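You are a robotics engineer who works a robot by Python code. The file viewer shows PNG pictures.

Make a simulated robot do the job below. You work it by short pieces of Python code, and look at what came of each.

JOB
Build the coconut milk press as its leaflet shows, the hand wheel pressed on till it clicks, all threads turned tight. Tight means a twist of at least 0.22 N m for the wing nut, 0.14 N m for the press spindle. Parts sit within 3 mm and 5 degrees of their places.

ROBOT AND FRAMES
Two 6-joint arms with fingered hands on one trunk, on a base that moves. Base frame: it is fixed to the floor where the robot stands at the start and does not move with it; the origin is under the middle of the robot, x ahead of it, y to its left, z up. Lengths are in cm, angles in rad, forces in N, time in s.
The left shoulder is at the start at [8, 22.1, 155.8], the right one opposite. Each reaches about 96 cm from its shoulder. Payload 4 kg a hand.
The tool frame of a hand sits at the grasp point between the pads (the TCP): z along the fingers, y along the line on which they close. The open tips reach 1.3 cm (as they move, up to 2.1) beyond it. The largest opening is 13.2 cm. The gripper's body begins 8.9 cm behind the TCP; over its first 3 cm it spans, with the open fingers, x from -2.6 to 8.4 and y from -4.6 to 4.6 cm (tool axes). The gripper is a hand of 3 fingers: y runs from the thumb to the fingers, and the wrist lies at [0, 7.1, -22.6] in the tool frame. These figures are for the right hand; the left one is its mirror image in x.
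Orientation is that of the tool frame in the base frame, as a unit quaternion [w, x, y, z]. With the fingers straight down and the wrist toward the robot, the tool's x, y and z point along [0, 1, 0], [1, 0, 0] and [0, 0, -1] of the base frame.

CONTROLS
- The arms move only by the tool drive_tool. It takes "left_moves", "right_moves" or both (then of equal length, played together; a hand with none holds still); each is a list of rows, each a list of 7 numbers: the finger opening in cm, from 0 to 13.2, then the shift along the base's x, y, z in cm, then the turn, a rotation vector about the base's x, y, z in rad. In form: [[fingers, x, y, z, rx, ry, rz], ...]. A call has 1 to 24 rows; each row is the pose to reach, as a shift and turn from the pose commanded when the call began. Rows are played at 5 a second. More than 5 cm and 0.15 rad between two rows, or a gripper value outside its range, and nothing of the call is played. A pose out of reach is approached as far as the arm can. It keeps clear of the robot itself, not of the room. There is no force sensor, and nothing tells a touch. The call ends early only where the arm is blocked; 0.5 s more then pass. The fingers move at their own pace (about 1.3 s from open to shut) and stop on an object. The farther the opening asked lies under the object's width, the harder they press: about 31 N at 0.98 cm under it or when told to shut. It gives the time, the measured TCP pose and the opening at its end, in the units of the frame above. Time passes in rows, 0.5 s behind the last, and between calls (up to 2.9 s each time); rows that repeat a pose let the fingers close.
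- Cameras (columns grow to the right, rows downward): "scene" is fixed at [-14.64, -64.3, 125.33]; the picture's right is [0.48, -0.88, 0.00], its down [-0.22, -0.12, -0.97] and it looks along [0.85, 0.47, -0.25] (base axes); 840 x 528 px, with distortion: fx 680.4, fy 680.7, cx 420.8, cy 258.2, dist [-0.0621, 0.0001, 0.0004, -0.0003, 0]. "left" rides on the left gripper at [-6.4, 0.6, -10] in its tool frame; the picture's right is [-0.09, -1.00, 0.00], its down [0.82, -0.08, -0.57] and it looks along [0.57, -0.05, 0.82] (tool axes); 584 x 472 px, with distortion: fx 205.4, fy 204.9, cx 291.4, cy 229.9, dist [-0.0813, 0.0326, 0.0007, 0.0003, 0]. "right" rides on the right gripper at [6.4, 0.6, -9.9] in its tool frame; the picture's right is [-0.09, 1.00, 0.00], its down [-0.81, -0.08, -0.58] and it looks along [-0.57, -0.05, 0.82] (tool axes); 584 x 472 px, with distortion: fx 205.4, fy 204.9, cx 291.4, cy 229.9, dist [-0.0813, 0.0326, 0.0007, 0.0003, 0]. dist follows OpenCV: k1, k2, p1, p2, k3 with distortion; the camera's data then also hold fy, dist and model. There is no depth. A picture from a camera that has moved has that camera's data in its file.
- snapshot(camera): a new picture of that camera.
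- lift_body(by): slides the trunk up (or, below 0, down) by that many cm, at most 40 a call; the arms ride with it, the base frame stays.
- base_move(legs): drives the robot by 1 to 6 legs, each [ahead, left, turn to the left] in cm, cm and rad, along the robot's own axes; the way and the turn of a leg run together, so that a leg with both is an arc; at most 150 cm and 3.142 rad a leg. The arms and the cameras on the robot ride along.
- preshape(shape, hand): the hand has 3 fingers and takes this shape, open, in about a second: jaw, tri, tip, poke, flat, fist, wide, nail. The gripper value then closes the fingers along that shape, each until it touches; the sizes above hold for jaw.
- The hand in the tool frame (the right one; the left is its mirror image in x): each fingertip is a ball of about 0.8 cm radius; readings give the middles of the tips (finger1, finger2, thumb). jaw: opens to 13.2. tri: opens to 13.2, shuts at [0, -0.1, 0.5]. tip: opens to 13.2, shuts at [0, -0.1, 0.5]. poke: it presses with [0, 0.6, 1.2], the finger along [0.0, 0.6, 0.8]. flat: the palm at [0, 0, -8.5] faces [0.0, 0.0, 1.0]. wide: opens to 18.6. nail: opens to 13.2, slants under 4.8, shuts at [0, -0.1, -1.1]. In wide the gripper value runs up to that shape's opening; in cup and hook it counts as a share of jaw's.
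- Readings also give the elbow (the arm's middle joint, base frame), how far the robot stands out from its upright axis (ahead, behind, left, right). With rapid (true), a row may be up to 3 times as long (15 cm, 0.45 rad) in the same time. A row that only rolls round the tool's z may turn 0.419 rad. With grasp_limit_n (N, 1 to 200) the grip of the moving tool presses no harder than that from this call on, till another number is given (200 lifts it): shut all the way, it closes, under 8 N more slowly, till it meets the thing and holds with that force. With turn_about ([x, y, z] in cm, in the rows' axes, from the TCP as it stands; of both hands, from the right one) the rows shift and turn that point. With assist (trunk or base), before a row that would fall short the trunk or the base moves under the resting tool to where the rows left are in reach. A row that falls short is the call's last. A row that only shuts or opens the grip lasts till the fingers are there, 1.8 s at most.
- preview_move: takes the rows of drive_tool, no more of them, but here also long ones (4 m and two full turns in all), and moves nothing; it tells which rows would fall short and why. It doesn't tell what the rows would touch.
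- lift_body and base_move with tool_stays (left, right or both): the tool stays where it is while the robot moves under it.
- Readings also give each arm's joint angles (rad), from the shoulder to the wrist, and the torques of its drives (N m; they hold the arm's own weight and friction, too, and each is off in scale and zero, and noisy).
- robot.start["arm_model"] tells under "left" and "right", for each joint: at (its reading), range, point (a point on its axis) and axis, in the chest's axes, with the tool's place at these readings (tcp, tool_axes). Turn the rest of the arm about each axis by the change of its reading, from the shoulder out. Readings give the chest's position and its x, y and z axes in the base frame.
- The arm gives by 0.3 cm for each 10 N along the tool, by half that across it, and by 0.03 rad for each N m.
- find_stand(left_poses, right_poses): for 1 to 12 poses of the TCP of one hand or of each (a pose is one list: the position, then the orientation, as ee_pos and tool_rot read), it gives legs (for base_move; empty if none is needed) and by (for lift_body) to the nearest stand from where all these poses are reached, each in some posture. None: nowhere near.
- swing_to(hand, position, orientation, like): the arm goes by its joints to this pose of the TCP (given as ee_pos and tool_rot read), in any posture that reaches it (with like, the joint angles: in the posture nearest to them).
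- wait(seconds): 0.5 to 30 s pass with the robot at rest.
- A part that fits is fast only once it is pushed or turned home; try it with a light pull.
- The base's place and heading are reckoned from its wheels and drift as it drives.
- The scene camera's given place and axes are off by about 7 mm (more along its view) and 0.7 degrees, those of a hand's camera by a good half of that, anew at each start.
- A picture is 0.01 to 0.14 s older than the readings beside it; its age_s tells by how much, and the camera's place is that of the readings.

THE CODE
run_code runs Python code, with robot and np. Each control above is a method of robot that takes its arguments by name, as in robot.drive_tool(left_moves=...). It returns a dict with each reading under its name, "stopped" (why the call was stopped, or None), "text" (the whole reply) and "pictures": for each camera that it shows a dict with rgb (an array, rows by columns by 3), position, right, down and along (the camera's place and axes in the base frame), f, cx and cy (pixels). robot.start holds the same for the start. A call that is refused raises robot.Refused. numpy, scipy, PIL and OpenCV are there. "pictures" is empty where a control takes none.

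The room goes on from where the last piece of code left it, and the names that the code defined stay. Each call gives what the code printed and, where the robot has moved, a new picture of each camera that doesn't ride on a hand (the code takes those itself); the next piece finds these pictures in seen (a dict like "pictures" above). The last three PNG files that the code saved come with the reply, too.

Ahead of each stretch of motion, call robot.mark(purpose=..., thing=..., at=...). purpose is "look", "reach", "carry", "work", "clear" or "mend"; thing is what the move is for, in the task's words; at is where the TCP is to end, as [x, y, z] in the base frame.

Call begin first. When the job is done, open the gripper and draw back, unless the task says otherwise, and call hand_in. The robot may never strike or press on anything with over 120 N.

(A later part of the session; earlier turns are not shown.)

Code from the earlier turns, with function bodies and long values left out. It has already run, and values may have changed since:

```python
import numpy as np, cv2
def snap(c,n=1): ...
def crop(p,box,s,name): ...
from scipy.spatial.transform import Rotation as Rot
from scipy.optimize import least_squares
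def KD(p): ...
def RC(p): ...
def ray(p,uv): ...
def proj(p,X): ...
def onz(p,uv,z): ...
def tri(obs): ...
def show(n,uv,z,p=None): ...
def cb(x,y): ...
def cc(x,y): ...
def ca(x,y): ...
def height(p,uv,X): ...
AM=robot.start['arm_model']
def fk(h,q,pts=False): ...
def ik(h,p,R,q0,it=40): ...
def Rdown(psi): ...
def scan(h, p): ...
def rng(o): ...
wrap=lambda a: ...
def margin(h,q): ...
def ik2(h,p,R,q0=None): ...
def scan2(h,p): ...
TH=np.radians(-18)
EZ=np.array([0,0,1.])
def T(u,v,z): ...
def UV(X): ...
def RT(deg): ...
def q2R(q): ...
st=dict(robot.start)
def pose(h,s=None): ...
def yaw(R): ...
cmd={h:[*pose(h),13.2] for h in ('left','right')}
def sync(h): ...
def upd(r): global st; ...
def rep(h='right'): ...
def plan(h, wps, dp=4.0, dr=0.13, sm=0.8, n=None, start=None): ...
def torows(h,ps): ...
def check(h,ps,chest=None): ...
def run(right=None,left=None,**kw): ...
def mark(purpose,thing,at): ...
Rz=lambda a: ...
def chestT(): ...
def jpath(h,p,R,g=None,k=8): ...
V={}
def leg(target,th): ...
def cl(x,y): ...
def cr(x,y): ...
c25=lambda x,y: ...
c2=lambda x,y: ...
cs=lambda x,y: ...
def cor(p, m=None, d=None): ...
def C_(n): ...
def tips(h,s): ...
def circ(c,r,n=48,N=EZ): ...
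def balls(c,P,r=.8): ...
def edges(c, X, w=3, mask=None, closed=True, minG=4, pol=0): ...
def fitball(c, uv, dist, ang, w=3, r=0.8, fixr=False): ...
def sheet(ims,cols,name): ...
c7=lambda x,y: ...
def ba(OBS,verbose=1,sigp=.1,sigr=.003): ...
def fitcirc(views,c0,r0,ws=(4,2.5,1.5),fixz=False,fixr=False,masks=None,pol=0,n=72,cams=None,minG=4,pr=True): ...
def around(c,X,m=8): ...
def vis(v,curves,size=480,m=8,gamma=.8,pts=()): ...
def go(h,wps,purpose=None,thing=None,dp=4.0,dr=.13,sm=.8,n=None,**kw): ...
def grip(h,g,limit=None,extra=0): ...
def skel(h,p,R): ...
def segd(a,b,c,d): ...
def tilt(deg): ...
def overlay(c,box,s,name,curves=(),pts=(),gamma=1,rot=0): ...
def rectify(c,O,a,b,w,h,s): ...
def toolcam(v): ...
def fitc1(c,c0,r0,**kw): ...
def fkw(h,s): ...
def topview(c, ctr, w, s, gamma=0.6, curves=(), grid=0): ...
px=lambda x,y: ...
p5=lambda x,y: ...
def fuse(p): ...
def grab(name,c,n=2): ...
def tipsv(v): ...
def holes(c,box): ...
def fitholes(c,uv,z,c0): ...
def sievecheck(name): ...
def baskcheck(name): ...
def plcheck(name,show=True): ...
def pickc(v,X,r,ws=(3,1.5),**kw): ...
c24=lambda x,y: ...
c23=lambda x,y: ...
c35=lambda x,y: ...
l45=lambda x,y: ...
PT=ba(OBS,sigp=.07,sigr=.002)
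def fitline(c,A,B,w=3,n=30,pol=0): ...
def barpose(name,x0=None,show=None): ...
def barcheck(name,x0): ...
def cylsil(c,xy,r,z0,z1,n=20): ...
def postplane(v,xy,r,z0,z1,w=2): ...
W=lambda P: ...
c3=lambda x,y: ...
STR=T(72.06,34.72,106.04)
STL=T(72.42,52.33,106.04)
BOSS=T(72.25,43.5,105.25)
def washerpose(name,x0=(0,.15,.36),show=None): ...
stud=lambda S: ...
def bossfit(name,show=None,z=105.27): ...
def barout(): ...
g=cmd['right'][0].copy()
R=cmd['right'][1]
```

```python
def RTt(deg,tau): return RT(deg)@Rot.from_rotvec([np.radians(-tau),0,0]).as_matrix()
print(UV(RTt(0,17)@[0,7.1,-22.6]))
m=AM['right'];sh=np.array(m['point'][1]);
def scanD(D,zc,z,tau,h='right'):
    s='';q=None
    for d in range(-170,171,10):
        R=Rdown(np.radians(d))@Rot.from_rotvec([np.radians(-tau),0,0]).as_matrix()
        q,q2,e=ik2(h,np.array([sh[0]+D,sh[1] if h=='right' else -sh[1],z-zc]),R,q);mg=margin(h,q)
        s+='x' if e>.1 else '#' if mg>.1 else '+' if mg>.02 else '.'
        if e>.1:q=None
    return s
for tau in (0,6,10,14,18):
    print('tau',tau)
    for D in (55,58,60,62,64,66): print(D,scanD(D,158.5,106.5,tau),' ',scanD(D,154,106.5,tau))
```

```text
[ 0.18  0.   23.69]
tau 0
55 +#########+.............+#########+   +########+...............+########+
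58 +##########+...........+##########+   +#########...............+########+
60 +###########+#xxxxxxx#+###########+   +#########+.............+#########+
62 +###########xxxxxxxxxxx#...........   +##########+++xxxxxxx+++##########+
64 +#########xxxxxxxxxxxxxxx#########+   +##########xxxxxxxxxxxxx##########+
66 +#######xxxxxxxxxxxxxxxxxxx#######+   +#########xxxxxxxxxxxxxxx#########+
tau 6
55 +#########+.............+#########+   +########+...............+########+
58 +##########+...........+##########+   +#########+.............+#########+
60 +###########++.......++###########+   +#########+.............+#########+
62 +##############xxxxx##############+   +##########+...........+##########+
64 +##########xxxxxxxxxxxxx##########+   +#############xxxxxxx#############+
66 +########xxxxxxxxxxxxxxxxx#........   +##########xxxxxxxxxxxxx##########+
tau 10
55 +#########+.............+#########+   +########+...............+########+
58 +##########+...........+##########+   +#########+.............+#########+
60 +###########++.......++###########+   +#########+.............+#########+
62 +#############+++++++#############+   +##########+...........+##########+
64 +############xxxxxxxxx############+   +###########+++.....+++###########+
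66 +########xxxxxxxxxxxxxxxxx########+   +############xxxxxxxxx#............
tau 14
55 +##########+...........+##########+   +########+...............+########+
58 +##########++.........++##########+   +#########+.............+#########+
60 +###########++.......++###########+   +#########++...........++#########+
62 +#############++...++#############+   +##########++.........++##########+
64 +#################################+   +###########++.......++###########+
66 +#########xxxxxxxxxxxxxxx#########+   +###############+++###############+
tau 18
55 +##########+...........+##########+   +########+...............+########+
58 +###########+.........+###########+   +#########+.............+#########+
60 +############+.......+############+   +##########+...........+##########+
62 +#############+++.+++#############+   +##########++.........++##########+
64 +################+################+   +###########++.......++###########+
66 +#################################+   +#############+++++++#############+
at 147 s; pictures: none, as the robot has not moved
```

```python
c=C_('R47');c42=lambda x,y:(140+x/4.2-.5,60+y/4.2-.5)
xh=fitc1(c,PT['nut2'],.83,ws=(2,1.5),fixz=True,mask=[(135,60),(-30,40)]);print(UV(xh[:3]),xh[3])
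A,B=onz(c,c42(553,277),88.5),onz(c,c42(757,477),88.5);d=UV(B-A);ang2=np.degrees(np.arctan2(d[1],d[0]));print(UV(A),UV(B),ang2,np.linalg.norm(d))
R=RTt(ang2+90,3);N2=np.r_[xh[:2],87.5];tg=N2-RT(ang2+90)@[0,.26,0]+T(0,.14,0)
w=[(T(73,29,109.3),RT(177),4.2),(T(77,14,105),RT(166),4.0),(np.r_[tg[:2],100]+T(0,1,0),R,3.6),(np.r_[tg[:2],96],R,3.4,3),(np.r_[tg[:2],90.8],R,3.4,2.2)]
go('right',w,'reach','wing nut')
grab('R55','right',4);c=cor(V['R55'])
def nutmodel(x):
    # x: hub top centre (3), wing angle (base frame)
    a=np.array([np.cos(x[3]),np.sin(x[3]),0]);n=np.cross(EZ,a);C=x[:3];o=[circ(C,.83,36),circ(C,.41,20)]
    for s in (1,-1):
        for t in (1,-1): o.append(np.linspace(C+s*.85*a+t*.17*n+[0,0,.95],C+s*1.9*a+t*.17*n+[0,0,.95],6))
    return o
overlay(c,(200,130,390,300),6.5,'a.png',nutmodel(np.r_[N2,np.radians(ang2)+TH])+balls(c,tipsv('R55')),gamma=.9)
```

```text
[81.44 -0.87 87.48] 0.8490232473446806
[80.56 -2.6  88.5 ] [82.29  0.83 88.5 ] 63.222426916842416 3.8423586147019413
right t 151.1 uvz [81.73 -0.97 90.87] yaw 153.3 err [ 0.06 -0.13  0.07] roterr(deg) [0.25 0.21 0.1 ] open 3.53 q [-0.01  0.26  0.    1.36 -0.32 -1.05 -2.6 ]
at 151 s; pictures: scene, a.png
```

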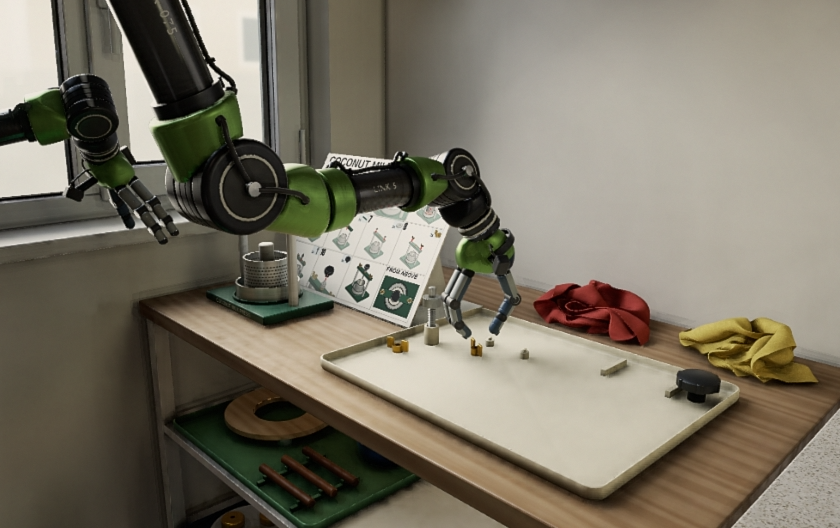

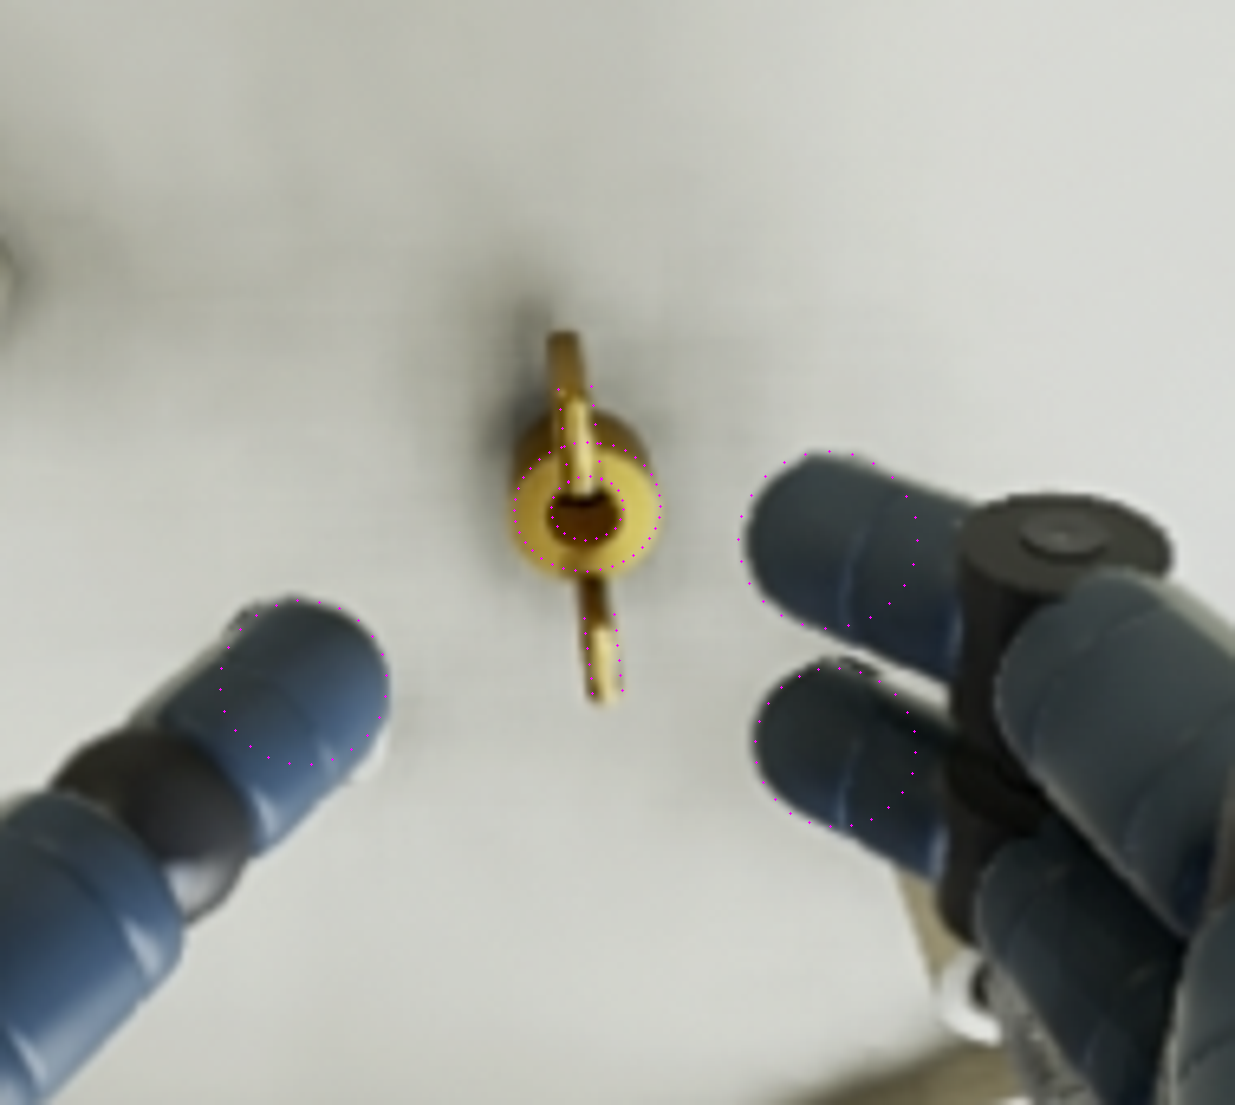

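```python
xh=fitc1(c,np.r_[N2[:2],87.58],.85,ws=(2,1.5),fixz=True,mask=[(140,35),(40,35),(190,25),(-10,25)]);p,R=V['R55']['tool'];print(UV(xh[:3]),xh[3])
d=xh[:3]-(p+RT(ang2+90)@[0,.26,0]);g=cmd['right'][0]+d;g[2]=87.9;print(UV(d))
go('right',[(np.r_[g[:2],89.0],None,3.0,1.2),(g,None,2.4,.8)],'reach','wing nut',sm=.5);print(st['right_fingertips'],st['right_joint torques'])
grab('R56','right',3);c=cor(V['R56']);p,R=V['R56']['tool']
xh=fitc1(c,xh[:3],.85,ws=(2,1.5),fixz=True,mask=[(140,35),(40,35),(190,25),(-10,25)]);print(UV(xh[:3]),xh[3],R.T@(xh[:3]-p),tipsv('R56')[:,2])
overlay(c,(230,170,350,290),8,'a.png',nutmodel(np.r_[xh[:3],np.radians(ang2)+TH])+balls(c,tipsv('R56')),gamma=.9)
```

```text
[81.51 -0.83 87.58] 0.8412425680368819
[-0.07 -0.   -3.31]
right t 152.4 uvz [81.84 -0.98 88.03] yaw 153.3 err [ 0.24 -0.13  0.13] roterr(deg) [0.25 0.21 0.1 ] open 2.39 q [-0.01  0.27  0.    1.26 -0.33 -0.97 -2.56]
[[1.17, 1.98, 0.52], [-1.17, 2.07, 0.48], [0.05, -2.0, 0.4]] [1.09, 14.52, 0.09, 8.65, -0.38, 0.24, 0.01]
[81.52 -0.9  87.58] 0.8551514414646804 [0.09 0.31 0.48] [87.64 87.68 87.53]
at 152 s; pictures: scene, a.png
```

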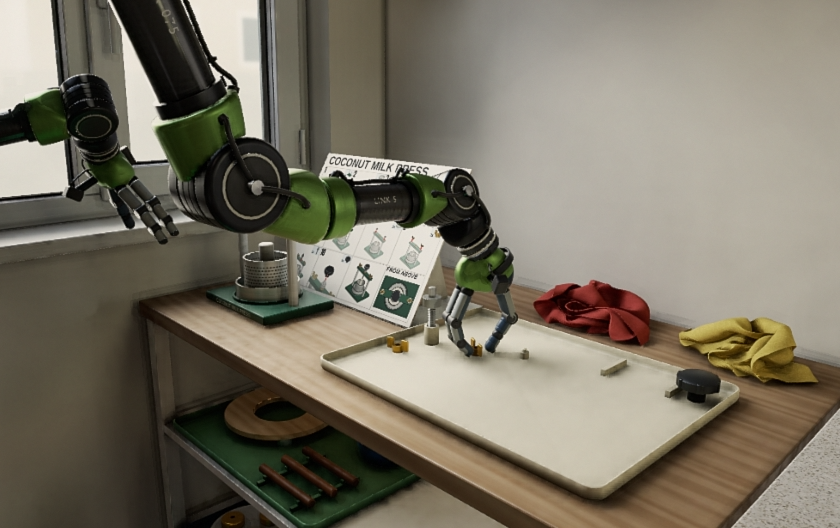

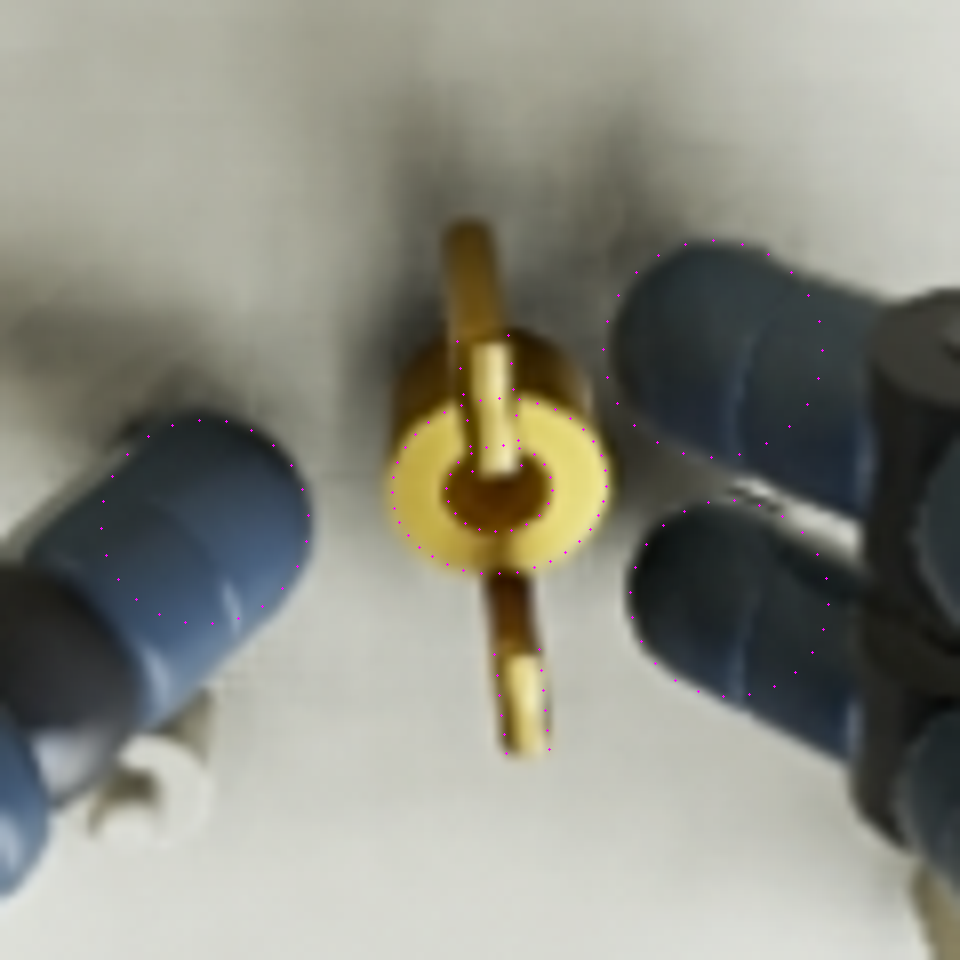

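```python
g=cmd['right'][0]+T(-.03,-.03,-.13);R=cmd['right'][1]
mark('reach','wing nut',g)
run(right=[(g,R,2.4),(g,R,0),(g,R,0),(g,R,0)],grasp_limit_n=7);rep();print(st['right_fingertips'],st['right_joint torques'])
grab('R57','right',3)
overlay(cor(V['R57']),(230,170,350,290),8,'a.png',gamma=.9)
```

```text
right t 154.4 uvz [81.79 -0.94 87.87] yaw 153.4 err [ 0.22 -0.07  0.1 ] roterr(deg) [ 0.16 -0.03  0.21] open 1.11 q [-0.01  0.27  0.    1.25 -0.34 -0.96 -2.56]
[[1.2, 1.12, 0.48], [-1.24, 1.06, 0.45], [0.01, -1.29, 0.29]] [0.78, 12.77, 0.19, 7.47, -0.29, -0.02, -0.03]
at 154 s; pictures: scene, a.png
```

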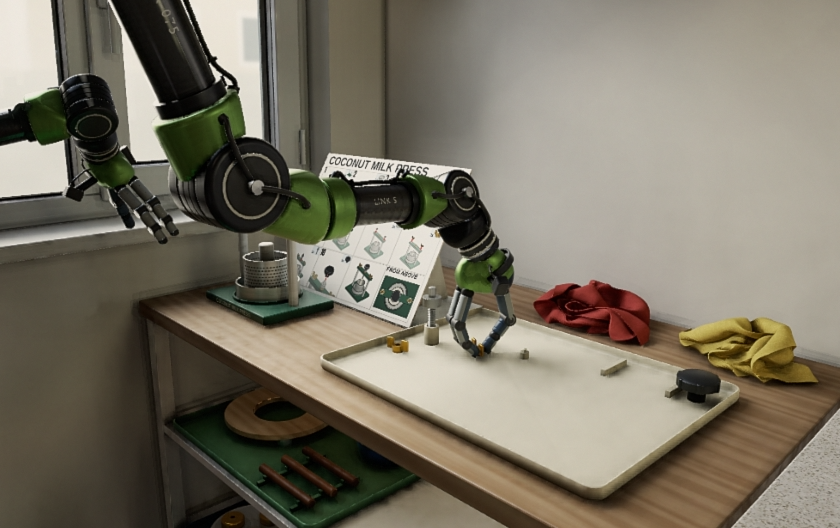

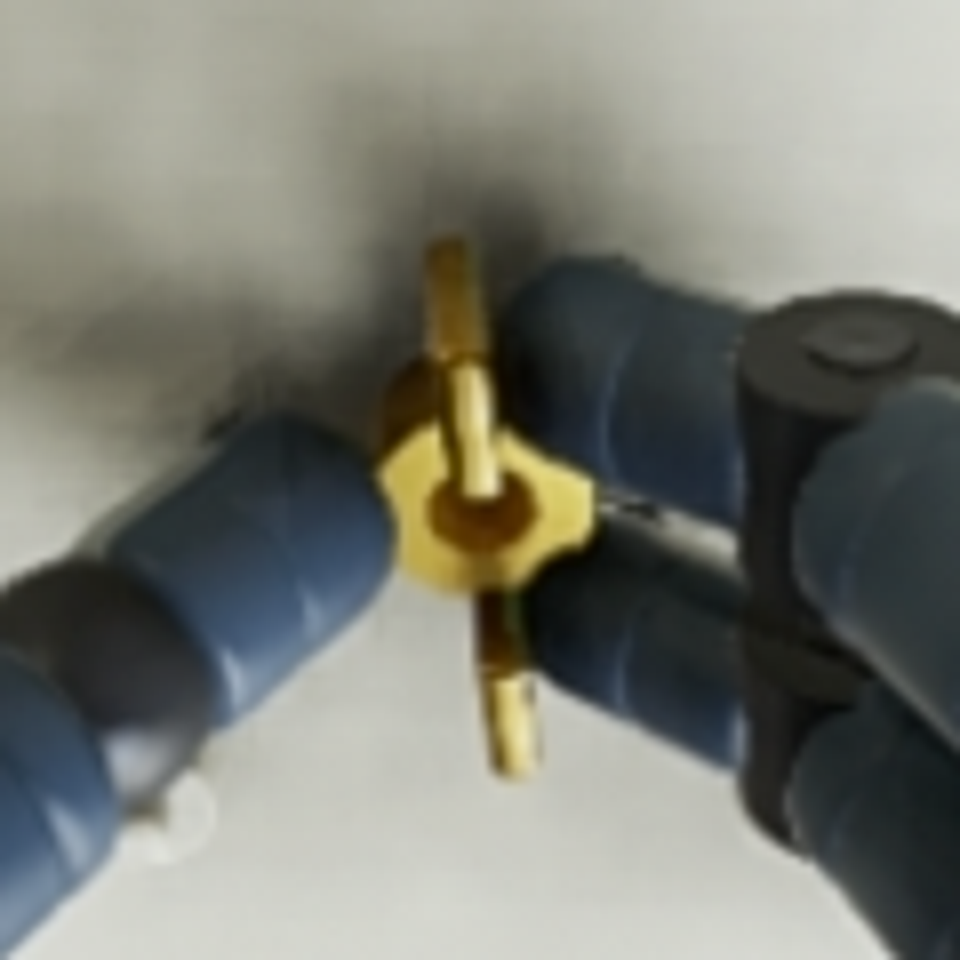

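```python
p0=cmd['right'][0].copy();R=RTt(200,3);STR=T(72.05,34.73,106.04);tg=STR-R@[0,.18,.3]+T(-.05,.08,0)
w=[(p0+[0,0,1.2],None,None,.6),(p0+[0,0,5],None,None,2),(p0+T(-.5,0,12),RTt(158,3),None),(T(75,20,108),RTt(185,3),None),(np.r_[tg[:2],109.8]-T(0,3,0),R,None),(np.r_[tg[:2],109.7],R,None,2),(np.r_[tg[:2],108.0],R,None,1)]
go('right',w,'carry','wing nut');print(st['right_fingertips'])
grab('R58','right',4);grab('L58','left',3);grab('S58','scene',3)
c=cor(V['R58'])
sheet([overlay(toolcam('R57'),(240,180,340,280),6.8,None,gamma=.9),overlay(c,(240,180,340,280),6.8,None,gamma=.9),overlay(c,(200,130,390,320),3.58,None,stud(STR)+barout()+[circ(np.r_[BOSS[:2],105.27],1.28),circ(np.r_[STR[:2],104.75],1.25)],gamma=.9),overlay(C_('S58'),(260,170,320,230),11.3,None,stud(STR),gamma=.8)],2,'a.png')
```

```text
right t 159.6 uvz [ 72.25  34.72 108.24] yaw -160.1 err [ 0.06 -0.16  0.24] roterr(deg) [ 0.07  0.2  -0.14] open 1.07 q [-0.69  0.38  0.    1.7  -0.2  -1.47 -2.84]
[[1.2, 1.12, 0.48], [-1.24, 1.06, 0.45], [0.01, -1.29, 0.29]]
at 160 s; pictures: scene, a.png
```

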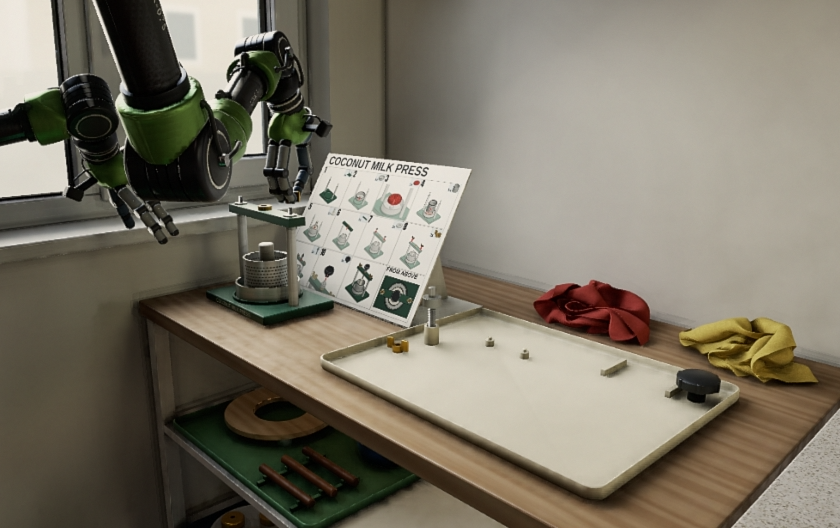

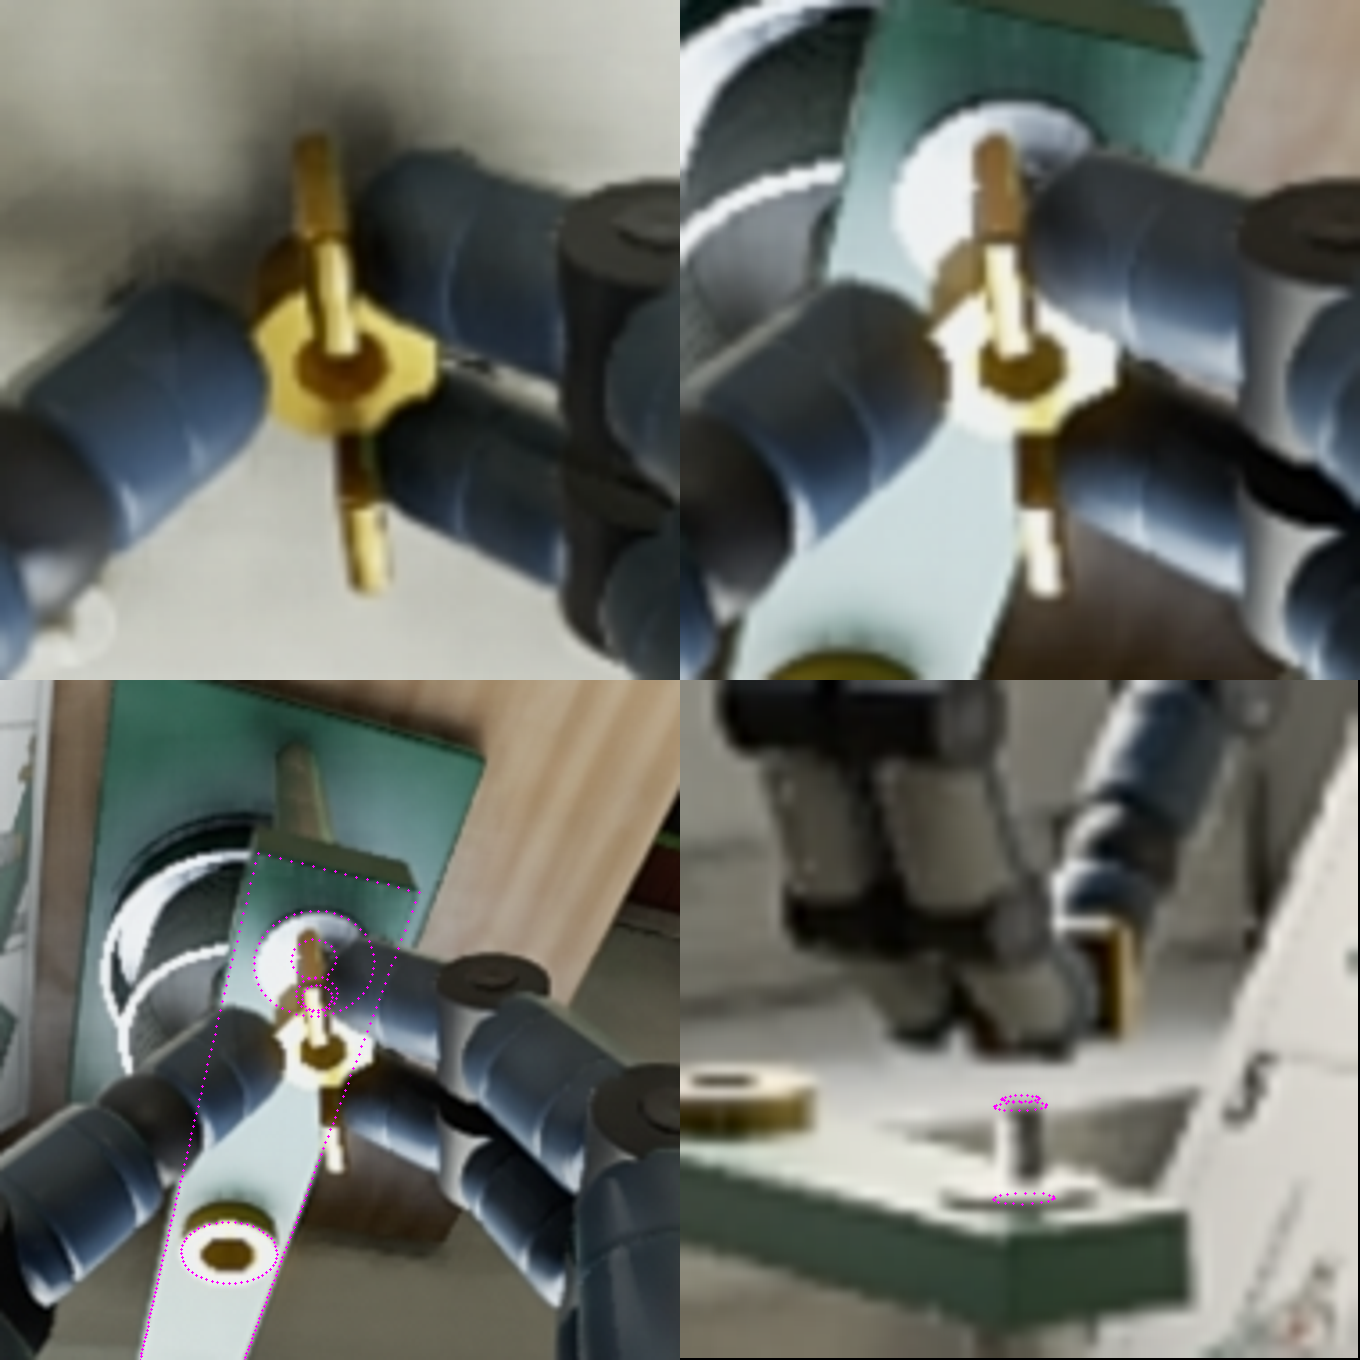

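```python
BD=(STL-STR);BD[2]=0;BD/=np.linalg.norm(BD);BN=np.cross(BD,EZ)
def handmask(name):
    a=V[name]['rgb'].astype(float);g=a.mean(2);m=(g<95)|(np.abs(a[...,0]-a[...,2])>32)
    m[:190]=False;m[300:]=True
    return cv2.dilate(m.astype(np.uint8),np.ones((7,7),np.uint8))>0
HM=handmask('R57')
PM=dict(end=2.0,hw=1.66,rb=1.28,zb=.8)
def pressmodel(o,pm=PM):
    a=np.r_[STR[:2],104.47]+o;b=a+17.64*BD;e=pm['end'];hw=pm['hw']
    return [(np.linspace(a-(e-.2)*BD+s*hw*BN,b+(e-.2)*BD+s*hw*BN,90),False) for s in (1,-1)]+[(np.linspace(q+1.4*BN,q-1.4*BN,14),False) for q in (a-e*BD,b+e*BD)]+[(circ((a+b)/2+[0,0,pm['zb']],pm['rb'],40),True)]
def locate(name,hm=None,free=False,show=None,zsig=.08,o0=None,extra=()):
    c=cor(V[name]);x=np.r_[np.zeros(3) if o0 is None else o0,PM['end'],PM['hw'],PM['rb']];x0=x.copy()
    pm=lambda y:dict(end=y[3],hw=y[4],rb=y[5],zb=PM['zb'])
    for w in (3.5,2,1.5):
        dat=[]
        for X,cl_ in pressmodel(x[:3],pm(x)):
            uv=proj(c,X);mk=((X-c['position'])@c['along']>3)&(uv[:,0]>3)&(uv[:,0]<580)&(uv[:,1]>3)&(uv[:,1]<380)
            if hm is not None: mk&=~hm[np.clip(uv[:,1].round().astype(int),0,471),np.clip(uv[:,0].round().astype(int),0,583)]
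            dat.append(edges(c,X,w,mk,closed=cl_,minG=2.5))
        res=lambda y:np.concatenate([np.sum((proj(c,X[I])-E)*N,1) for (X,_),(E,N,I) in zip(pressmodel(y[:3],pm(y)),dat) if len(I)]+[[(y[2]-x0[2])/zsig*.5],(y[3:]-x0[3:])*([.1,.1,3] if free else [300,15,10])])
        s=least_squares(res,x,loss='cauchy',f_scale=.4);x=s.x
    print(name,'press offset',UV(x[:3]),x[3:],'med %.2f'%np.median(abs(s.fun)),[len(d[2]) for d in dat])
    if show: overlay(c,(170,110,410,350),5,show,[X for X,_ in pressmodel(x[:3],pm(x))]+list(extra),np.vstack([d[0] for d in dat if len(d[2])]),gamma=.8)
    return x[:3]
c=cor(V['R54']);xw=fitc1(c,np.r_[STR[:2],104.75],1.25,ws=(3,1.5),fixz=True);print('washer54',UV(xw[:3]),xw[3])
locate('R54',free=True,zsig=.02);locate('R52',HM);locate('R50',HM)
for v in ('R52',):
    c=cor(V[v]);s=fitc1(c,STR,.29,ws=(3,1.5),fixz=True,n=24,pol=-1);print('stud',UV(s[:3]),s[3])
o=locate('R58',HM,show='a.png')
c=cor(V['R57']);p,R=V['R57']['tool'];xh=fitc1(c,np.r_[N2[:2],87.58]+T(.1,0,0),.42,ws=(3,1.5),fixz=True,mask=[(90,135)],n=24,pol=1);nt=R.T@(xh[:3]-p);nax=R.T@EZ;print('nut hub top in hand',nt,xh[3],nax)
p,R=V['R58']['tool'];nb=p+R@(nt-1.03*nax);print('nut bottom',UV(nb),'stud',UV(STR+o),'axis',UV(R@nax))
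```

```text
washer54 [ 71.99  34.83 104.75] 1.2615129009719788
R54 press offset [ 0.04 -0.01  0.  ] [1.95 1.69 1.33] med 0.12 [86, 89, 14, 12, 37]
R52 press offset [0.01 0.01 0.01] [2.   1.68 1.28] med 0.09 [22, 17, 5, 0, 0]
R50 press offset [ 0.05  0.12 -0.2 ] [2.   1.71 1.29] med 0.10 [29, 22, 14, 0, 20]
stud [ 72.    34.72 106.04] 0.3031639873064268
R58 press offset [ 0.03  0.04 -0.04] [2.   1.71 1.32] med 0.08 [20, 21, 14, 0, 26]
nut hub top in hand [-0.    0.17  0.34] 0.4234302541259469 [-0.    0.05 -1.  ]
nut bottom [ 72.04  34.67 106.86] stud [ 72.08  34.77 106.  ] axis [0. 0. 1.]
at 160 s; pictures: a.png
```

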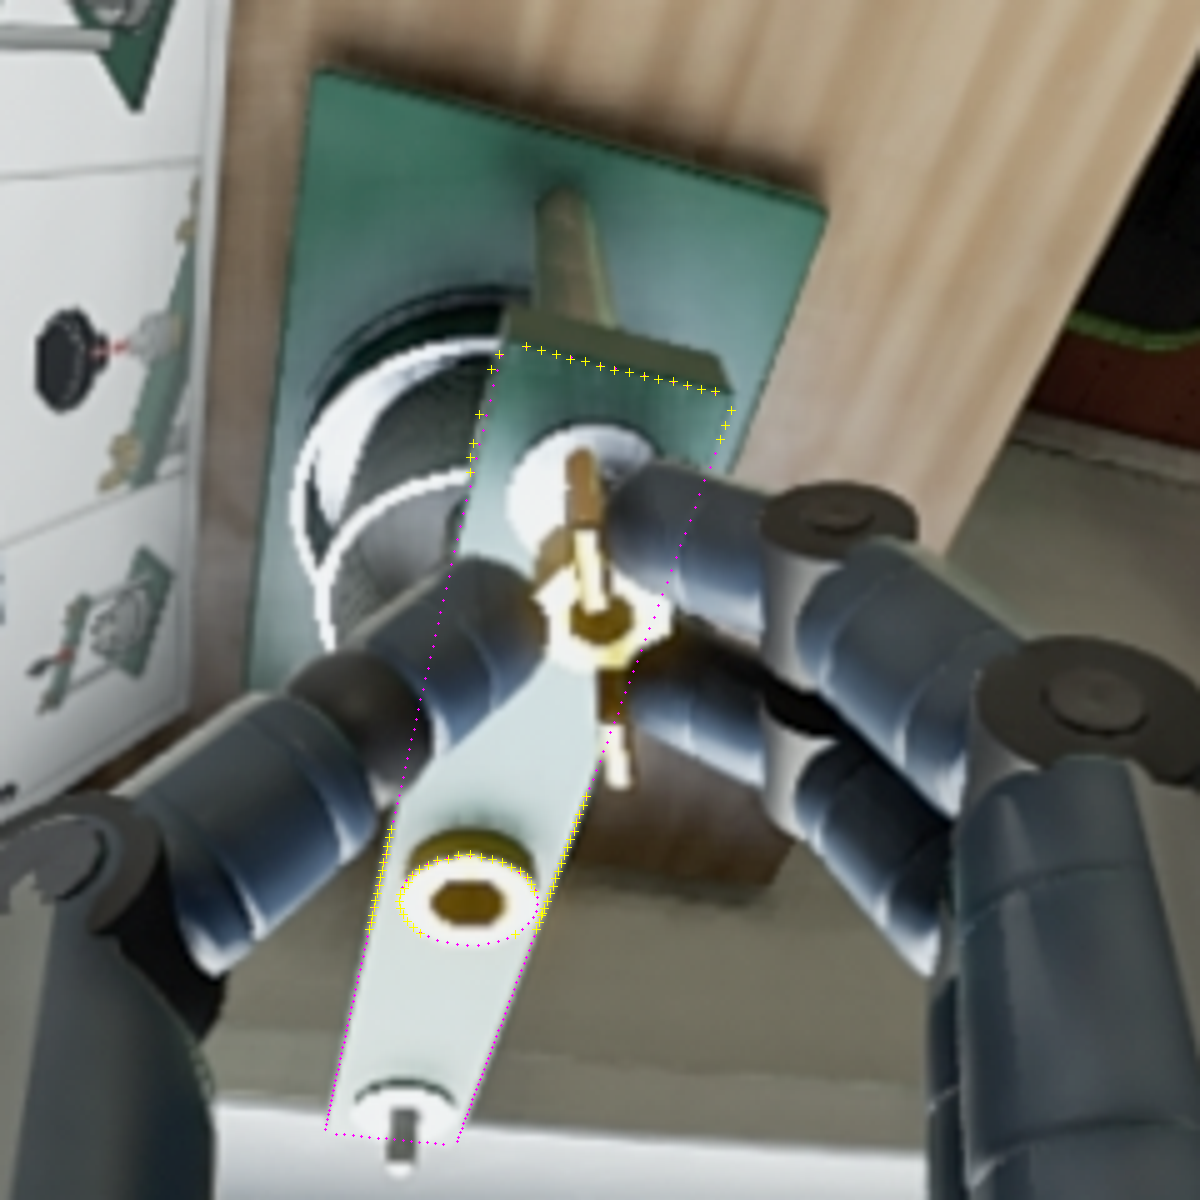

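```python
SOFF=T(-.06,-.02,0)
def nutcheck(name,S,nt_=None):
    o=locate(name,HM);p,R=V[name]['tool'];nb=p+R@((nt if nt_ is None else nt_)-1.03*nax);d=S+o+SOFF-nb
    print('nut bottom',UV(nb),'stud-nut',UV(d),st['right_joint torques'],st['right_fingertips']);return d
g=cmd['right'][0]+T(-.02,.08,-.62)
go('right',[(g,None,None,.3)],'carry','wing nut',sm=.4)
grab('R59','right',3);d=nutcheck('R59',STR)
```

```text
right t 160.6 uvz [ 72.26  34.89 107.49] yaw -160.1 err [ 0.09 -0.07  0.11] roterr(deg) [-0.03  0.25 -0.14] open 1.07 q [-0.7   0.37  0.    1.69 -0.2  -1.45 -2.84]
R59 press offset [ 0.06  0.11 -0.15] [2.   1.71 1.3 ] med 0.13 [15, 17, 14, 0, 20]
nut bottom [ 72.08  34.79 106.12] stud-nut [-0.03  0.03 -0.24] [0.81, 15.84, -0.13, 8.09, -0.2, 0.33, -0.1] [[1.2, 1.12, 0.48], [-1.24, 1.06, 0.45], [0.01, -1.29, 0.29]]
at 161 s; pictures: scene
```

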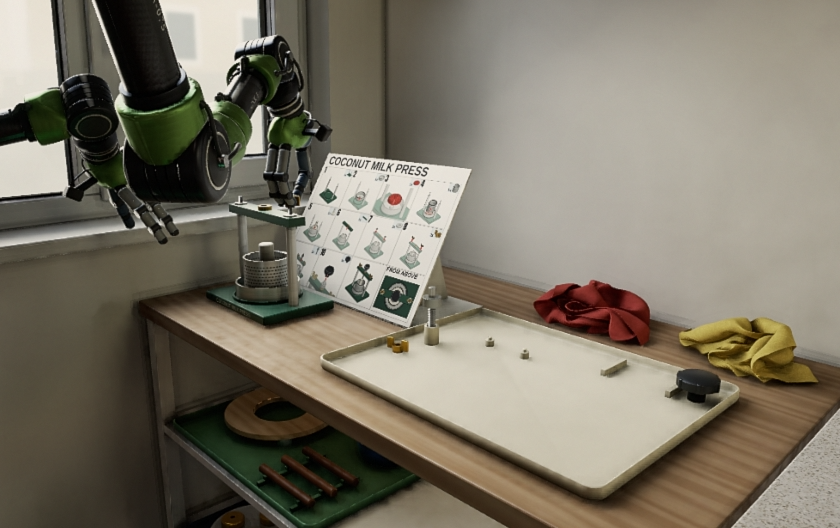

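```python
g=cmd['right'][0]+T(-.02,0,-.52)
go('right',[(g,None,None,.25)],'carry','wing nut',sm=.4)
grab('R60','right',3);d=nutcheck('R60',STR);grab('S60','scene',3)
sheet([overlay(cor(V[v]),(240,180,340,280),6.8,None,gamma=.9) for v in ('R59','R60')]+[overlay(C_('S60'),(260,170,320,230),11.3,None,stud(STR),gamma=.8)],2,'a.png')
```

```text
right t 161.7 uvz [ 72.14  34.68 106.94] yaw -160.1 err [ 0.   -0.28  0.08] roterr(deg) [ 0.07  0.2  -0.14] open 1.07 q [-0.7   0.37  0.    1.68 -0.2  -1.44 -2.83]
R60 press offset [-0.01  0.08 -0.1 ] [2.   1.72 1.29] med 0.10 [13, 17, 7, 0, 14]
nut bottom [ 71.99  34.7  105.62] stud-nut [-0.    0.09  0.32] [1.73, 15.51, 0.45, 8.39, -0.31, 0.27, -0.07] [[1.2, 1.12, 0.48], [-1.24, 1.06, 0.45], [0.01, -1.29, 0.29]]
at 162 s; pictures: scene, a.png
```

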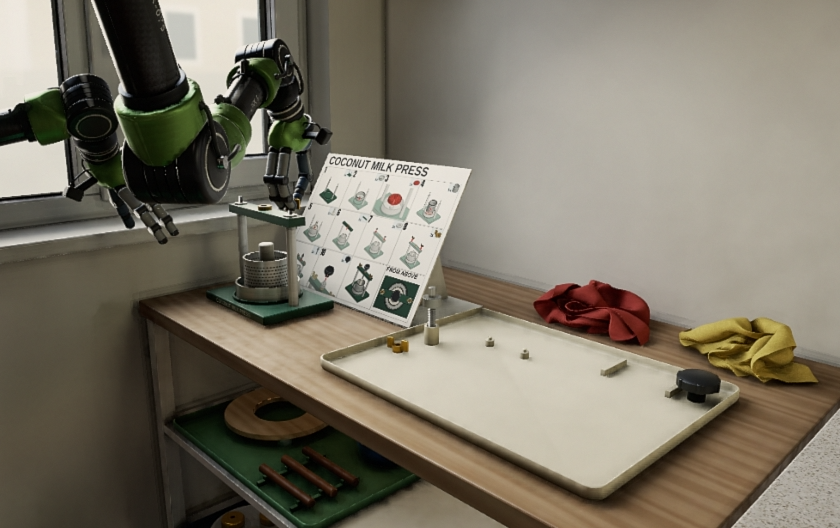

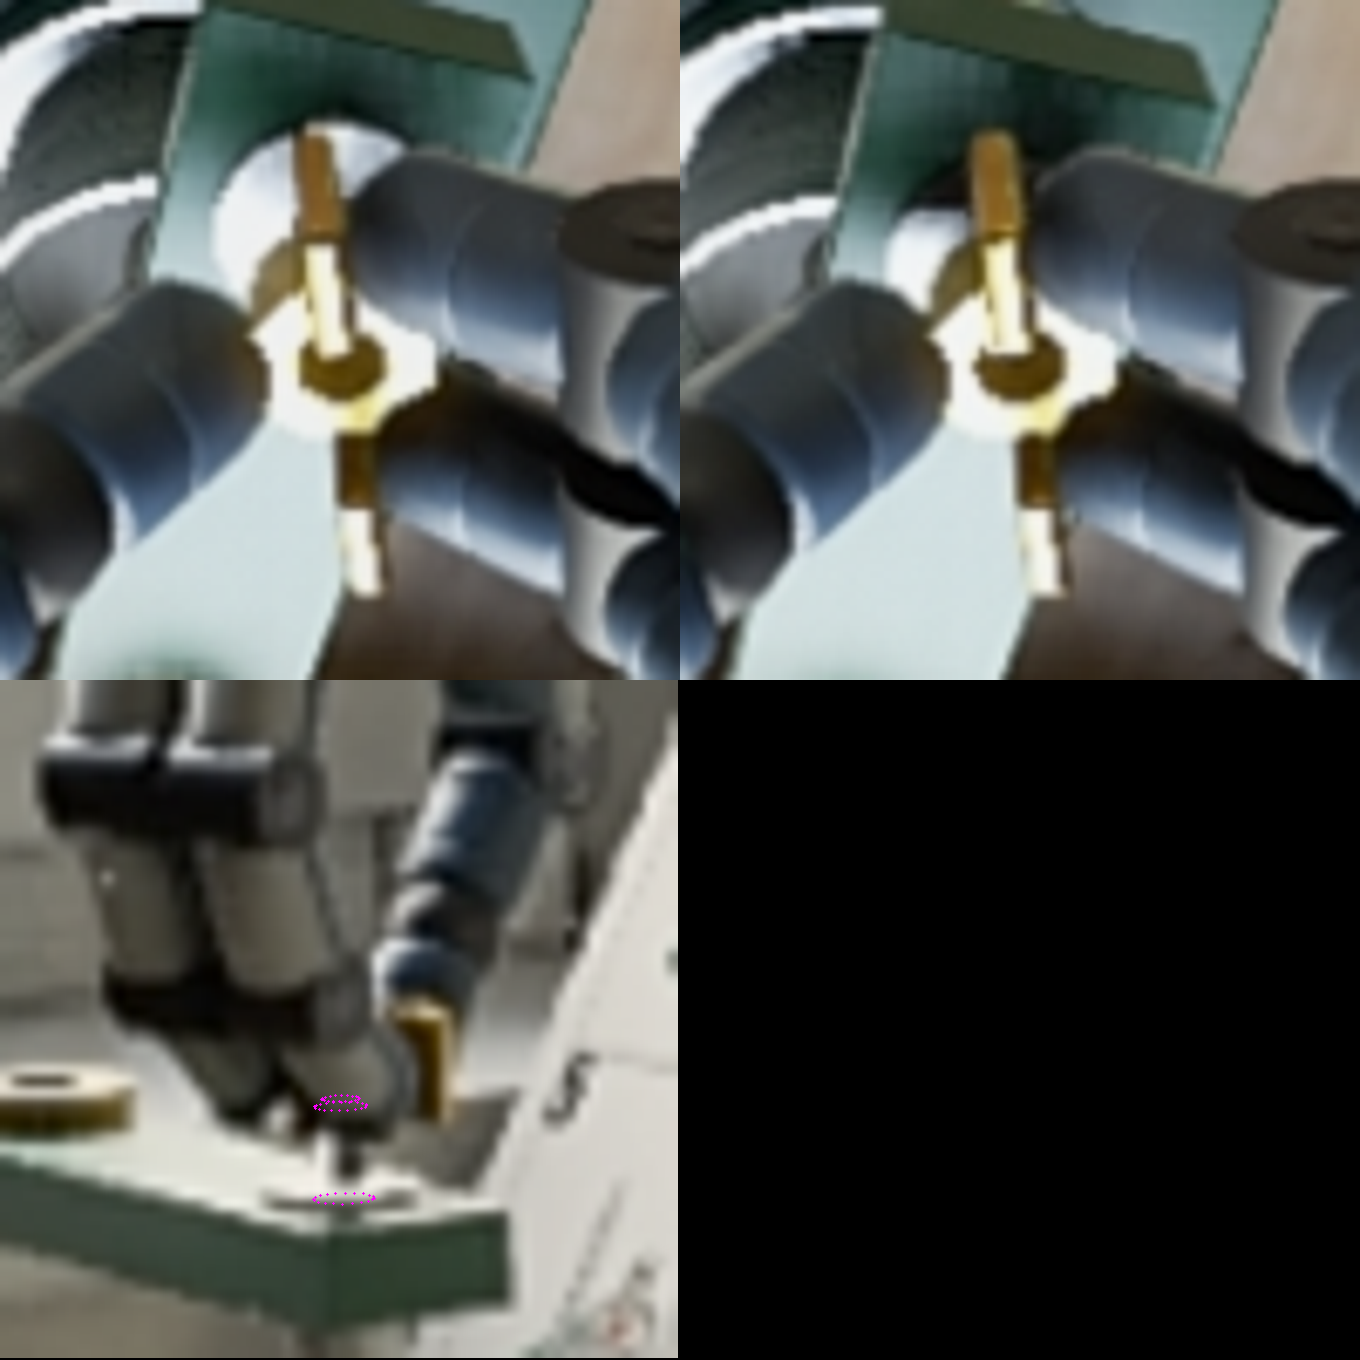

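```python
g=cmd['right'][0]+T(0,.05,-.42)
go('right',[(g,None,None,.25)],'carry','wing nut',sm=.4)
grab('R61','right',3);d=nutcheck('R61',STR);grab('S61','scene',3)
sheet([overlay(cor(V[v]),(240,180,340,280),6.8,None,gamma=.9) for v in ('R61',)]+[overlay(C_('S61'),(260,170,320,230),11.3,None,stud(STR),gamma=.8)],2,'a.png')
```

```text
right t 162.5 uvz [ 72.21  34.91 106.54] yaw -160.1 err [ 0.06 -0.1   0.1 ] roterr(deg) [-0.03  0.25 -0.14] open 1.06 q [-0.7   0.36  0.    1.67 -0.2  -1.43 -2.83]
R61 press offset [ 0.08 -0.02 -0.06] [2.  1.7 1.3] med 0.10 [15, 17, 9, 0, 10]
nut bottom [ 72.05  34.81 105.24] stud-nut [ 0.02 -0.12  0.74] [1.11, 16.63, 0.36, 8.15, -0.17, 0.33, 0.01] [[1.2, 1.12, 0.48], [-1.24, 1.06, 0.45], [0.01, -1.29, 0.29]]
at 162 s; pictures: scene, a.png
```

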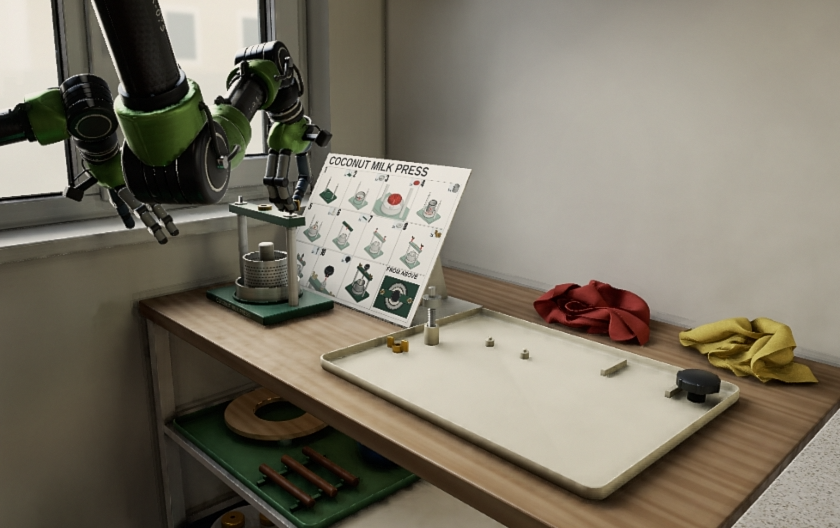

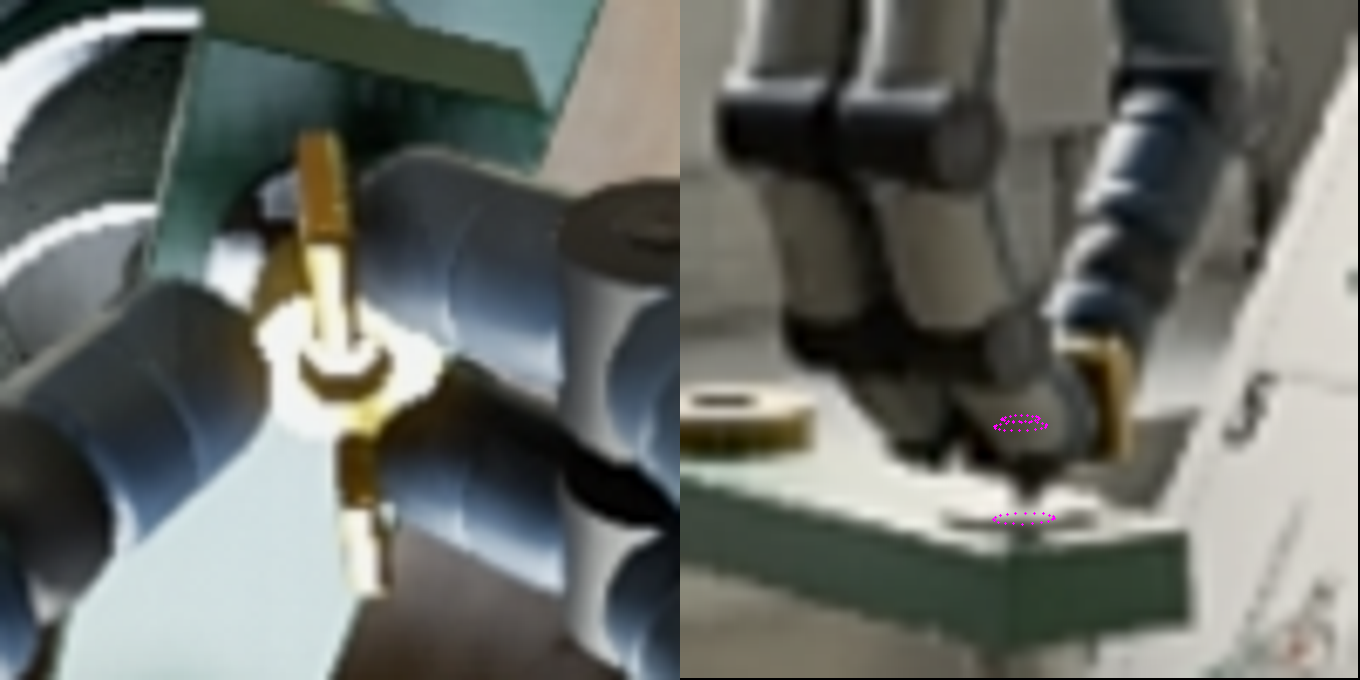

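```python
g=cmd['right'][0]+T(0,-.03,-.42)
go('right',[(g,None,None,.25)],'carry','wing nut',sm=.4)
grab('R62','right',3);d=nutcheck('R62',STR);grab('S62','scene',3)
sheet([overlay(cor(V[v]),(240,180,340,280),6.8,None,gamma=.9) for v in ('R62',)]+[overlay(C_('S62'),(260,170,320,230),11.3,None,stud(STR),gamma=.8)],2,'a.png')
```

```text
right t 163.2 uvz [ 72.18  34.85 106.5 ] yaw -160.1 err [ 0.04 -0.13  0.48] roterr(deg) [ 0.07  0.19 -0.06] open 1.15 q [-0.7   0.36  0.    1.67 -0.2  -1.42 -2.83]
R62 press offset [ 0.12 -0.01 -0.03] [2.  1.7 1.3] med 0.10 [15, 15, 7, 0, 7]
nut bottom [ 72.09  34.81 105.15] stud-nut [ 0.02 -0.11  0.86] [1.22, 11.64, 0.18, 5.3, -0.19, -0.12, -0.11] [[1.22, 1.05, 0.37], [-1.23, 1.08, 0.36], [0.01, -1.29, 0.29]]
at 163 s; pictures: scene, a.png
```

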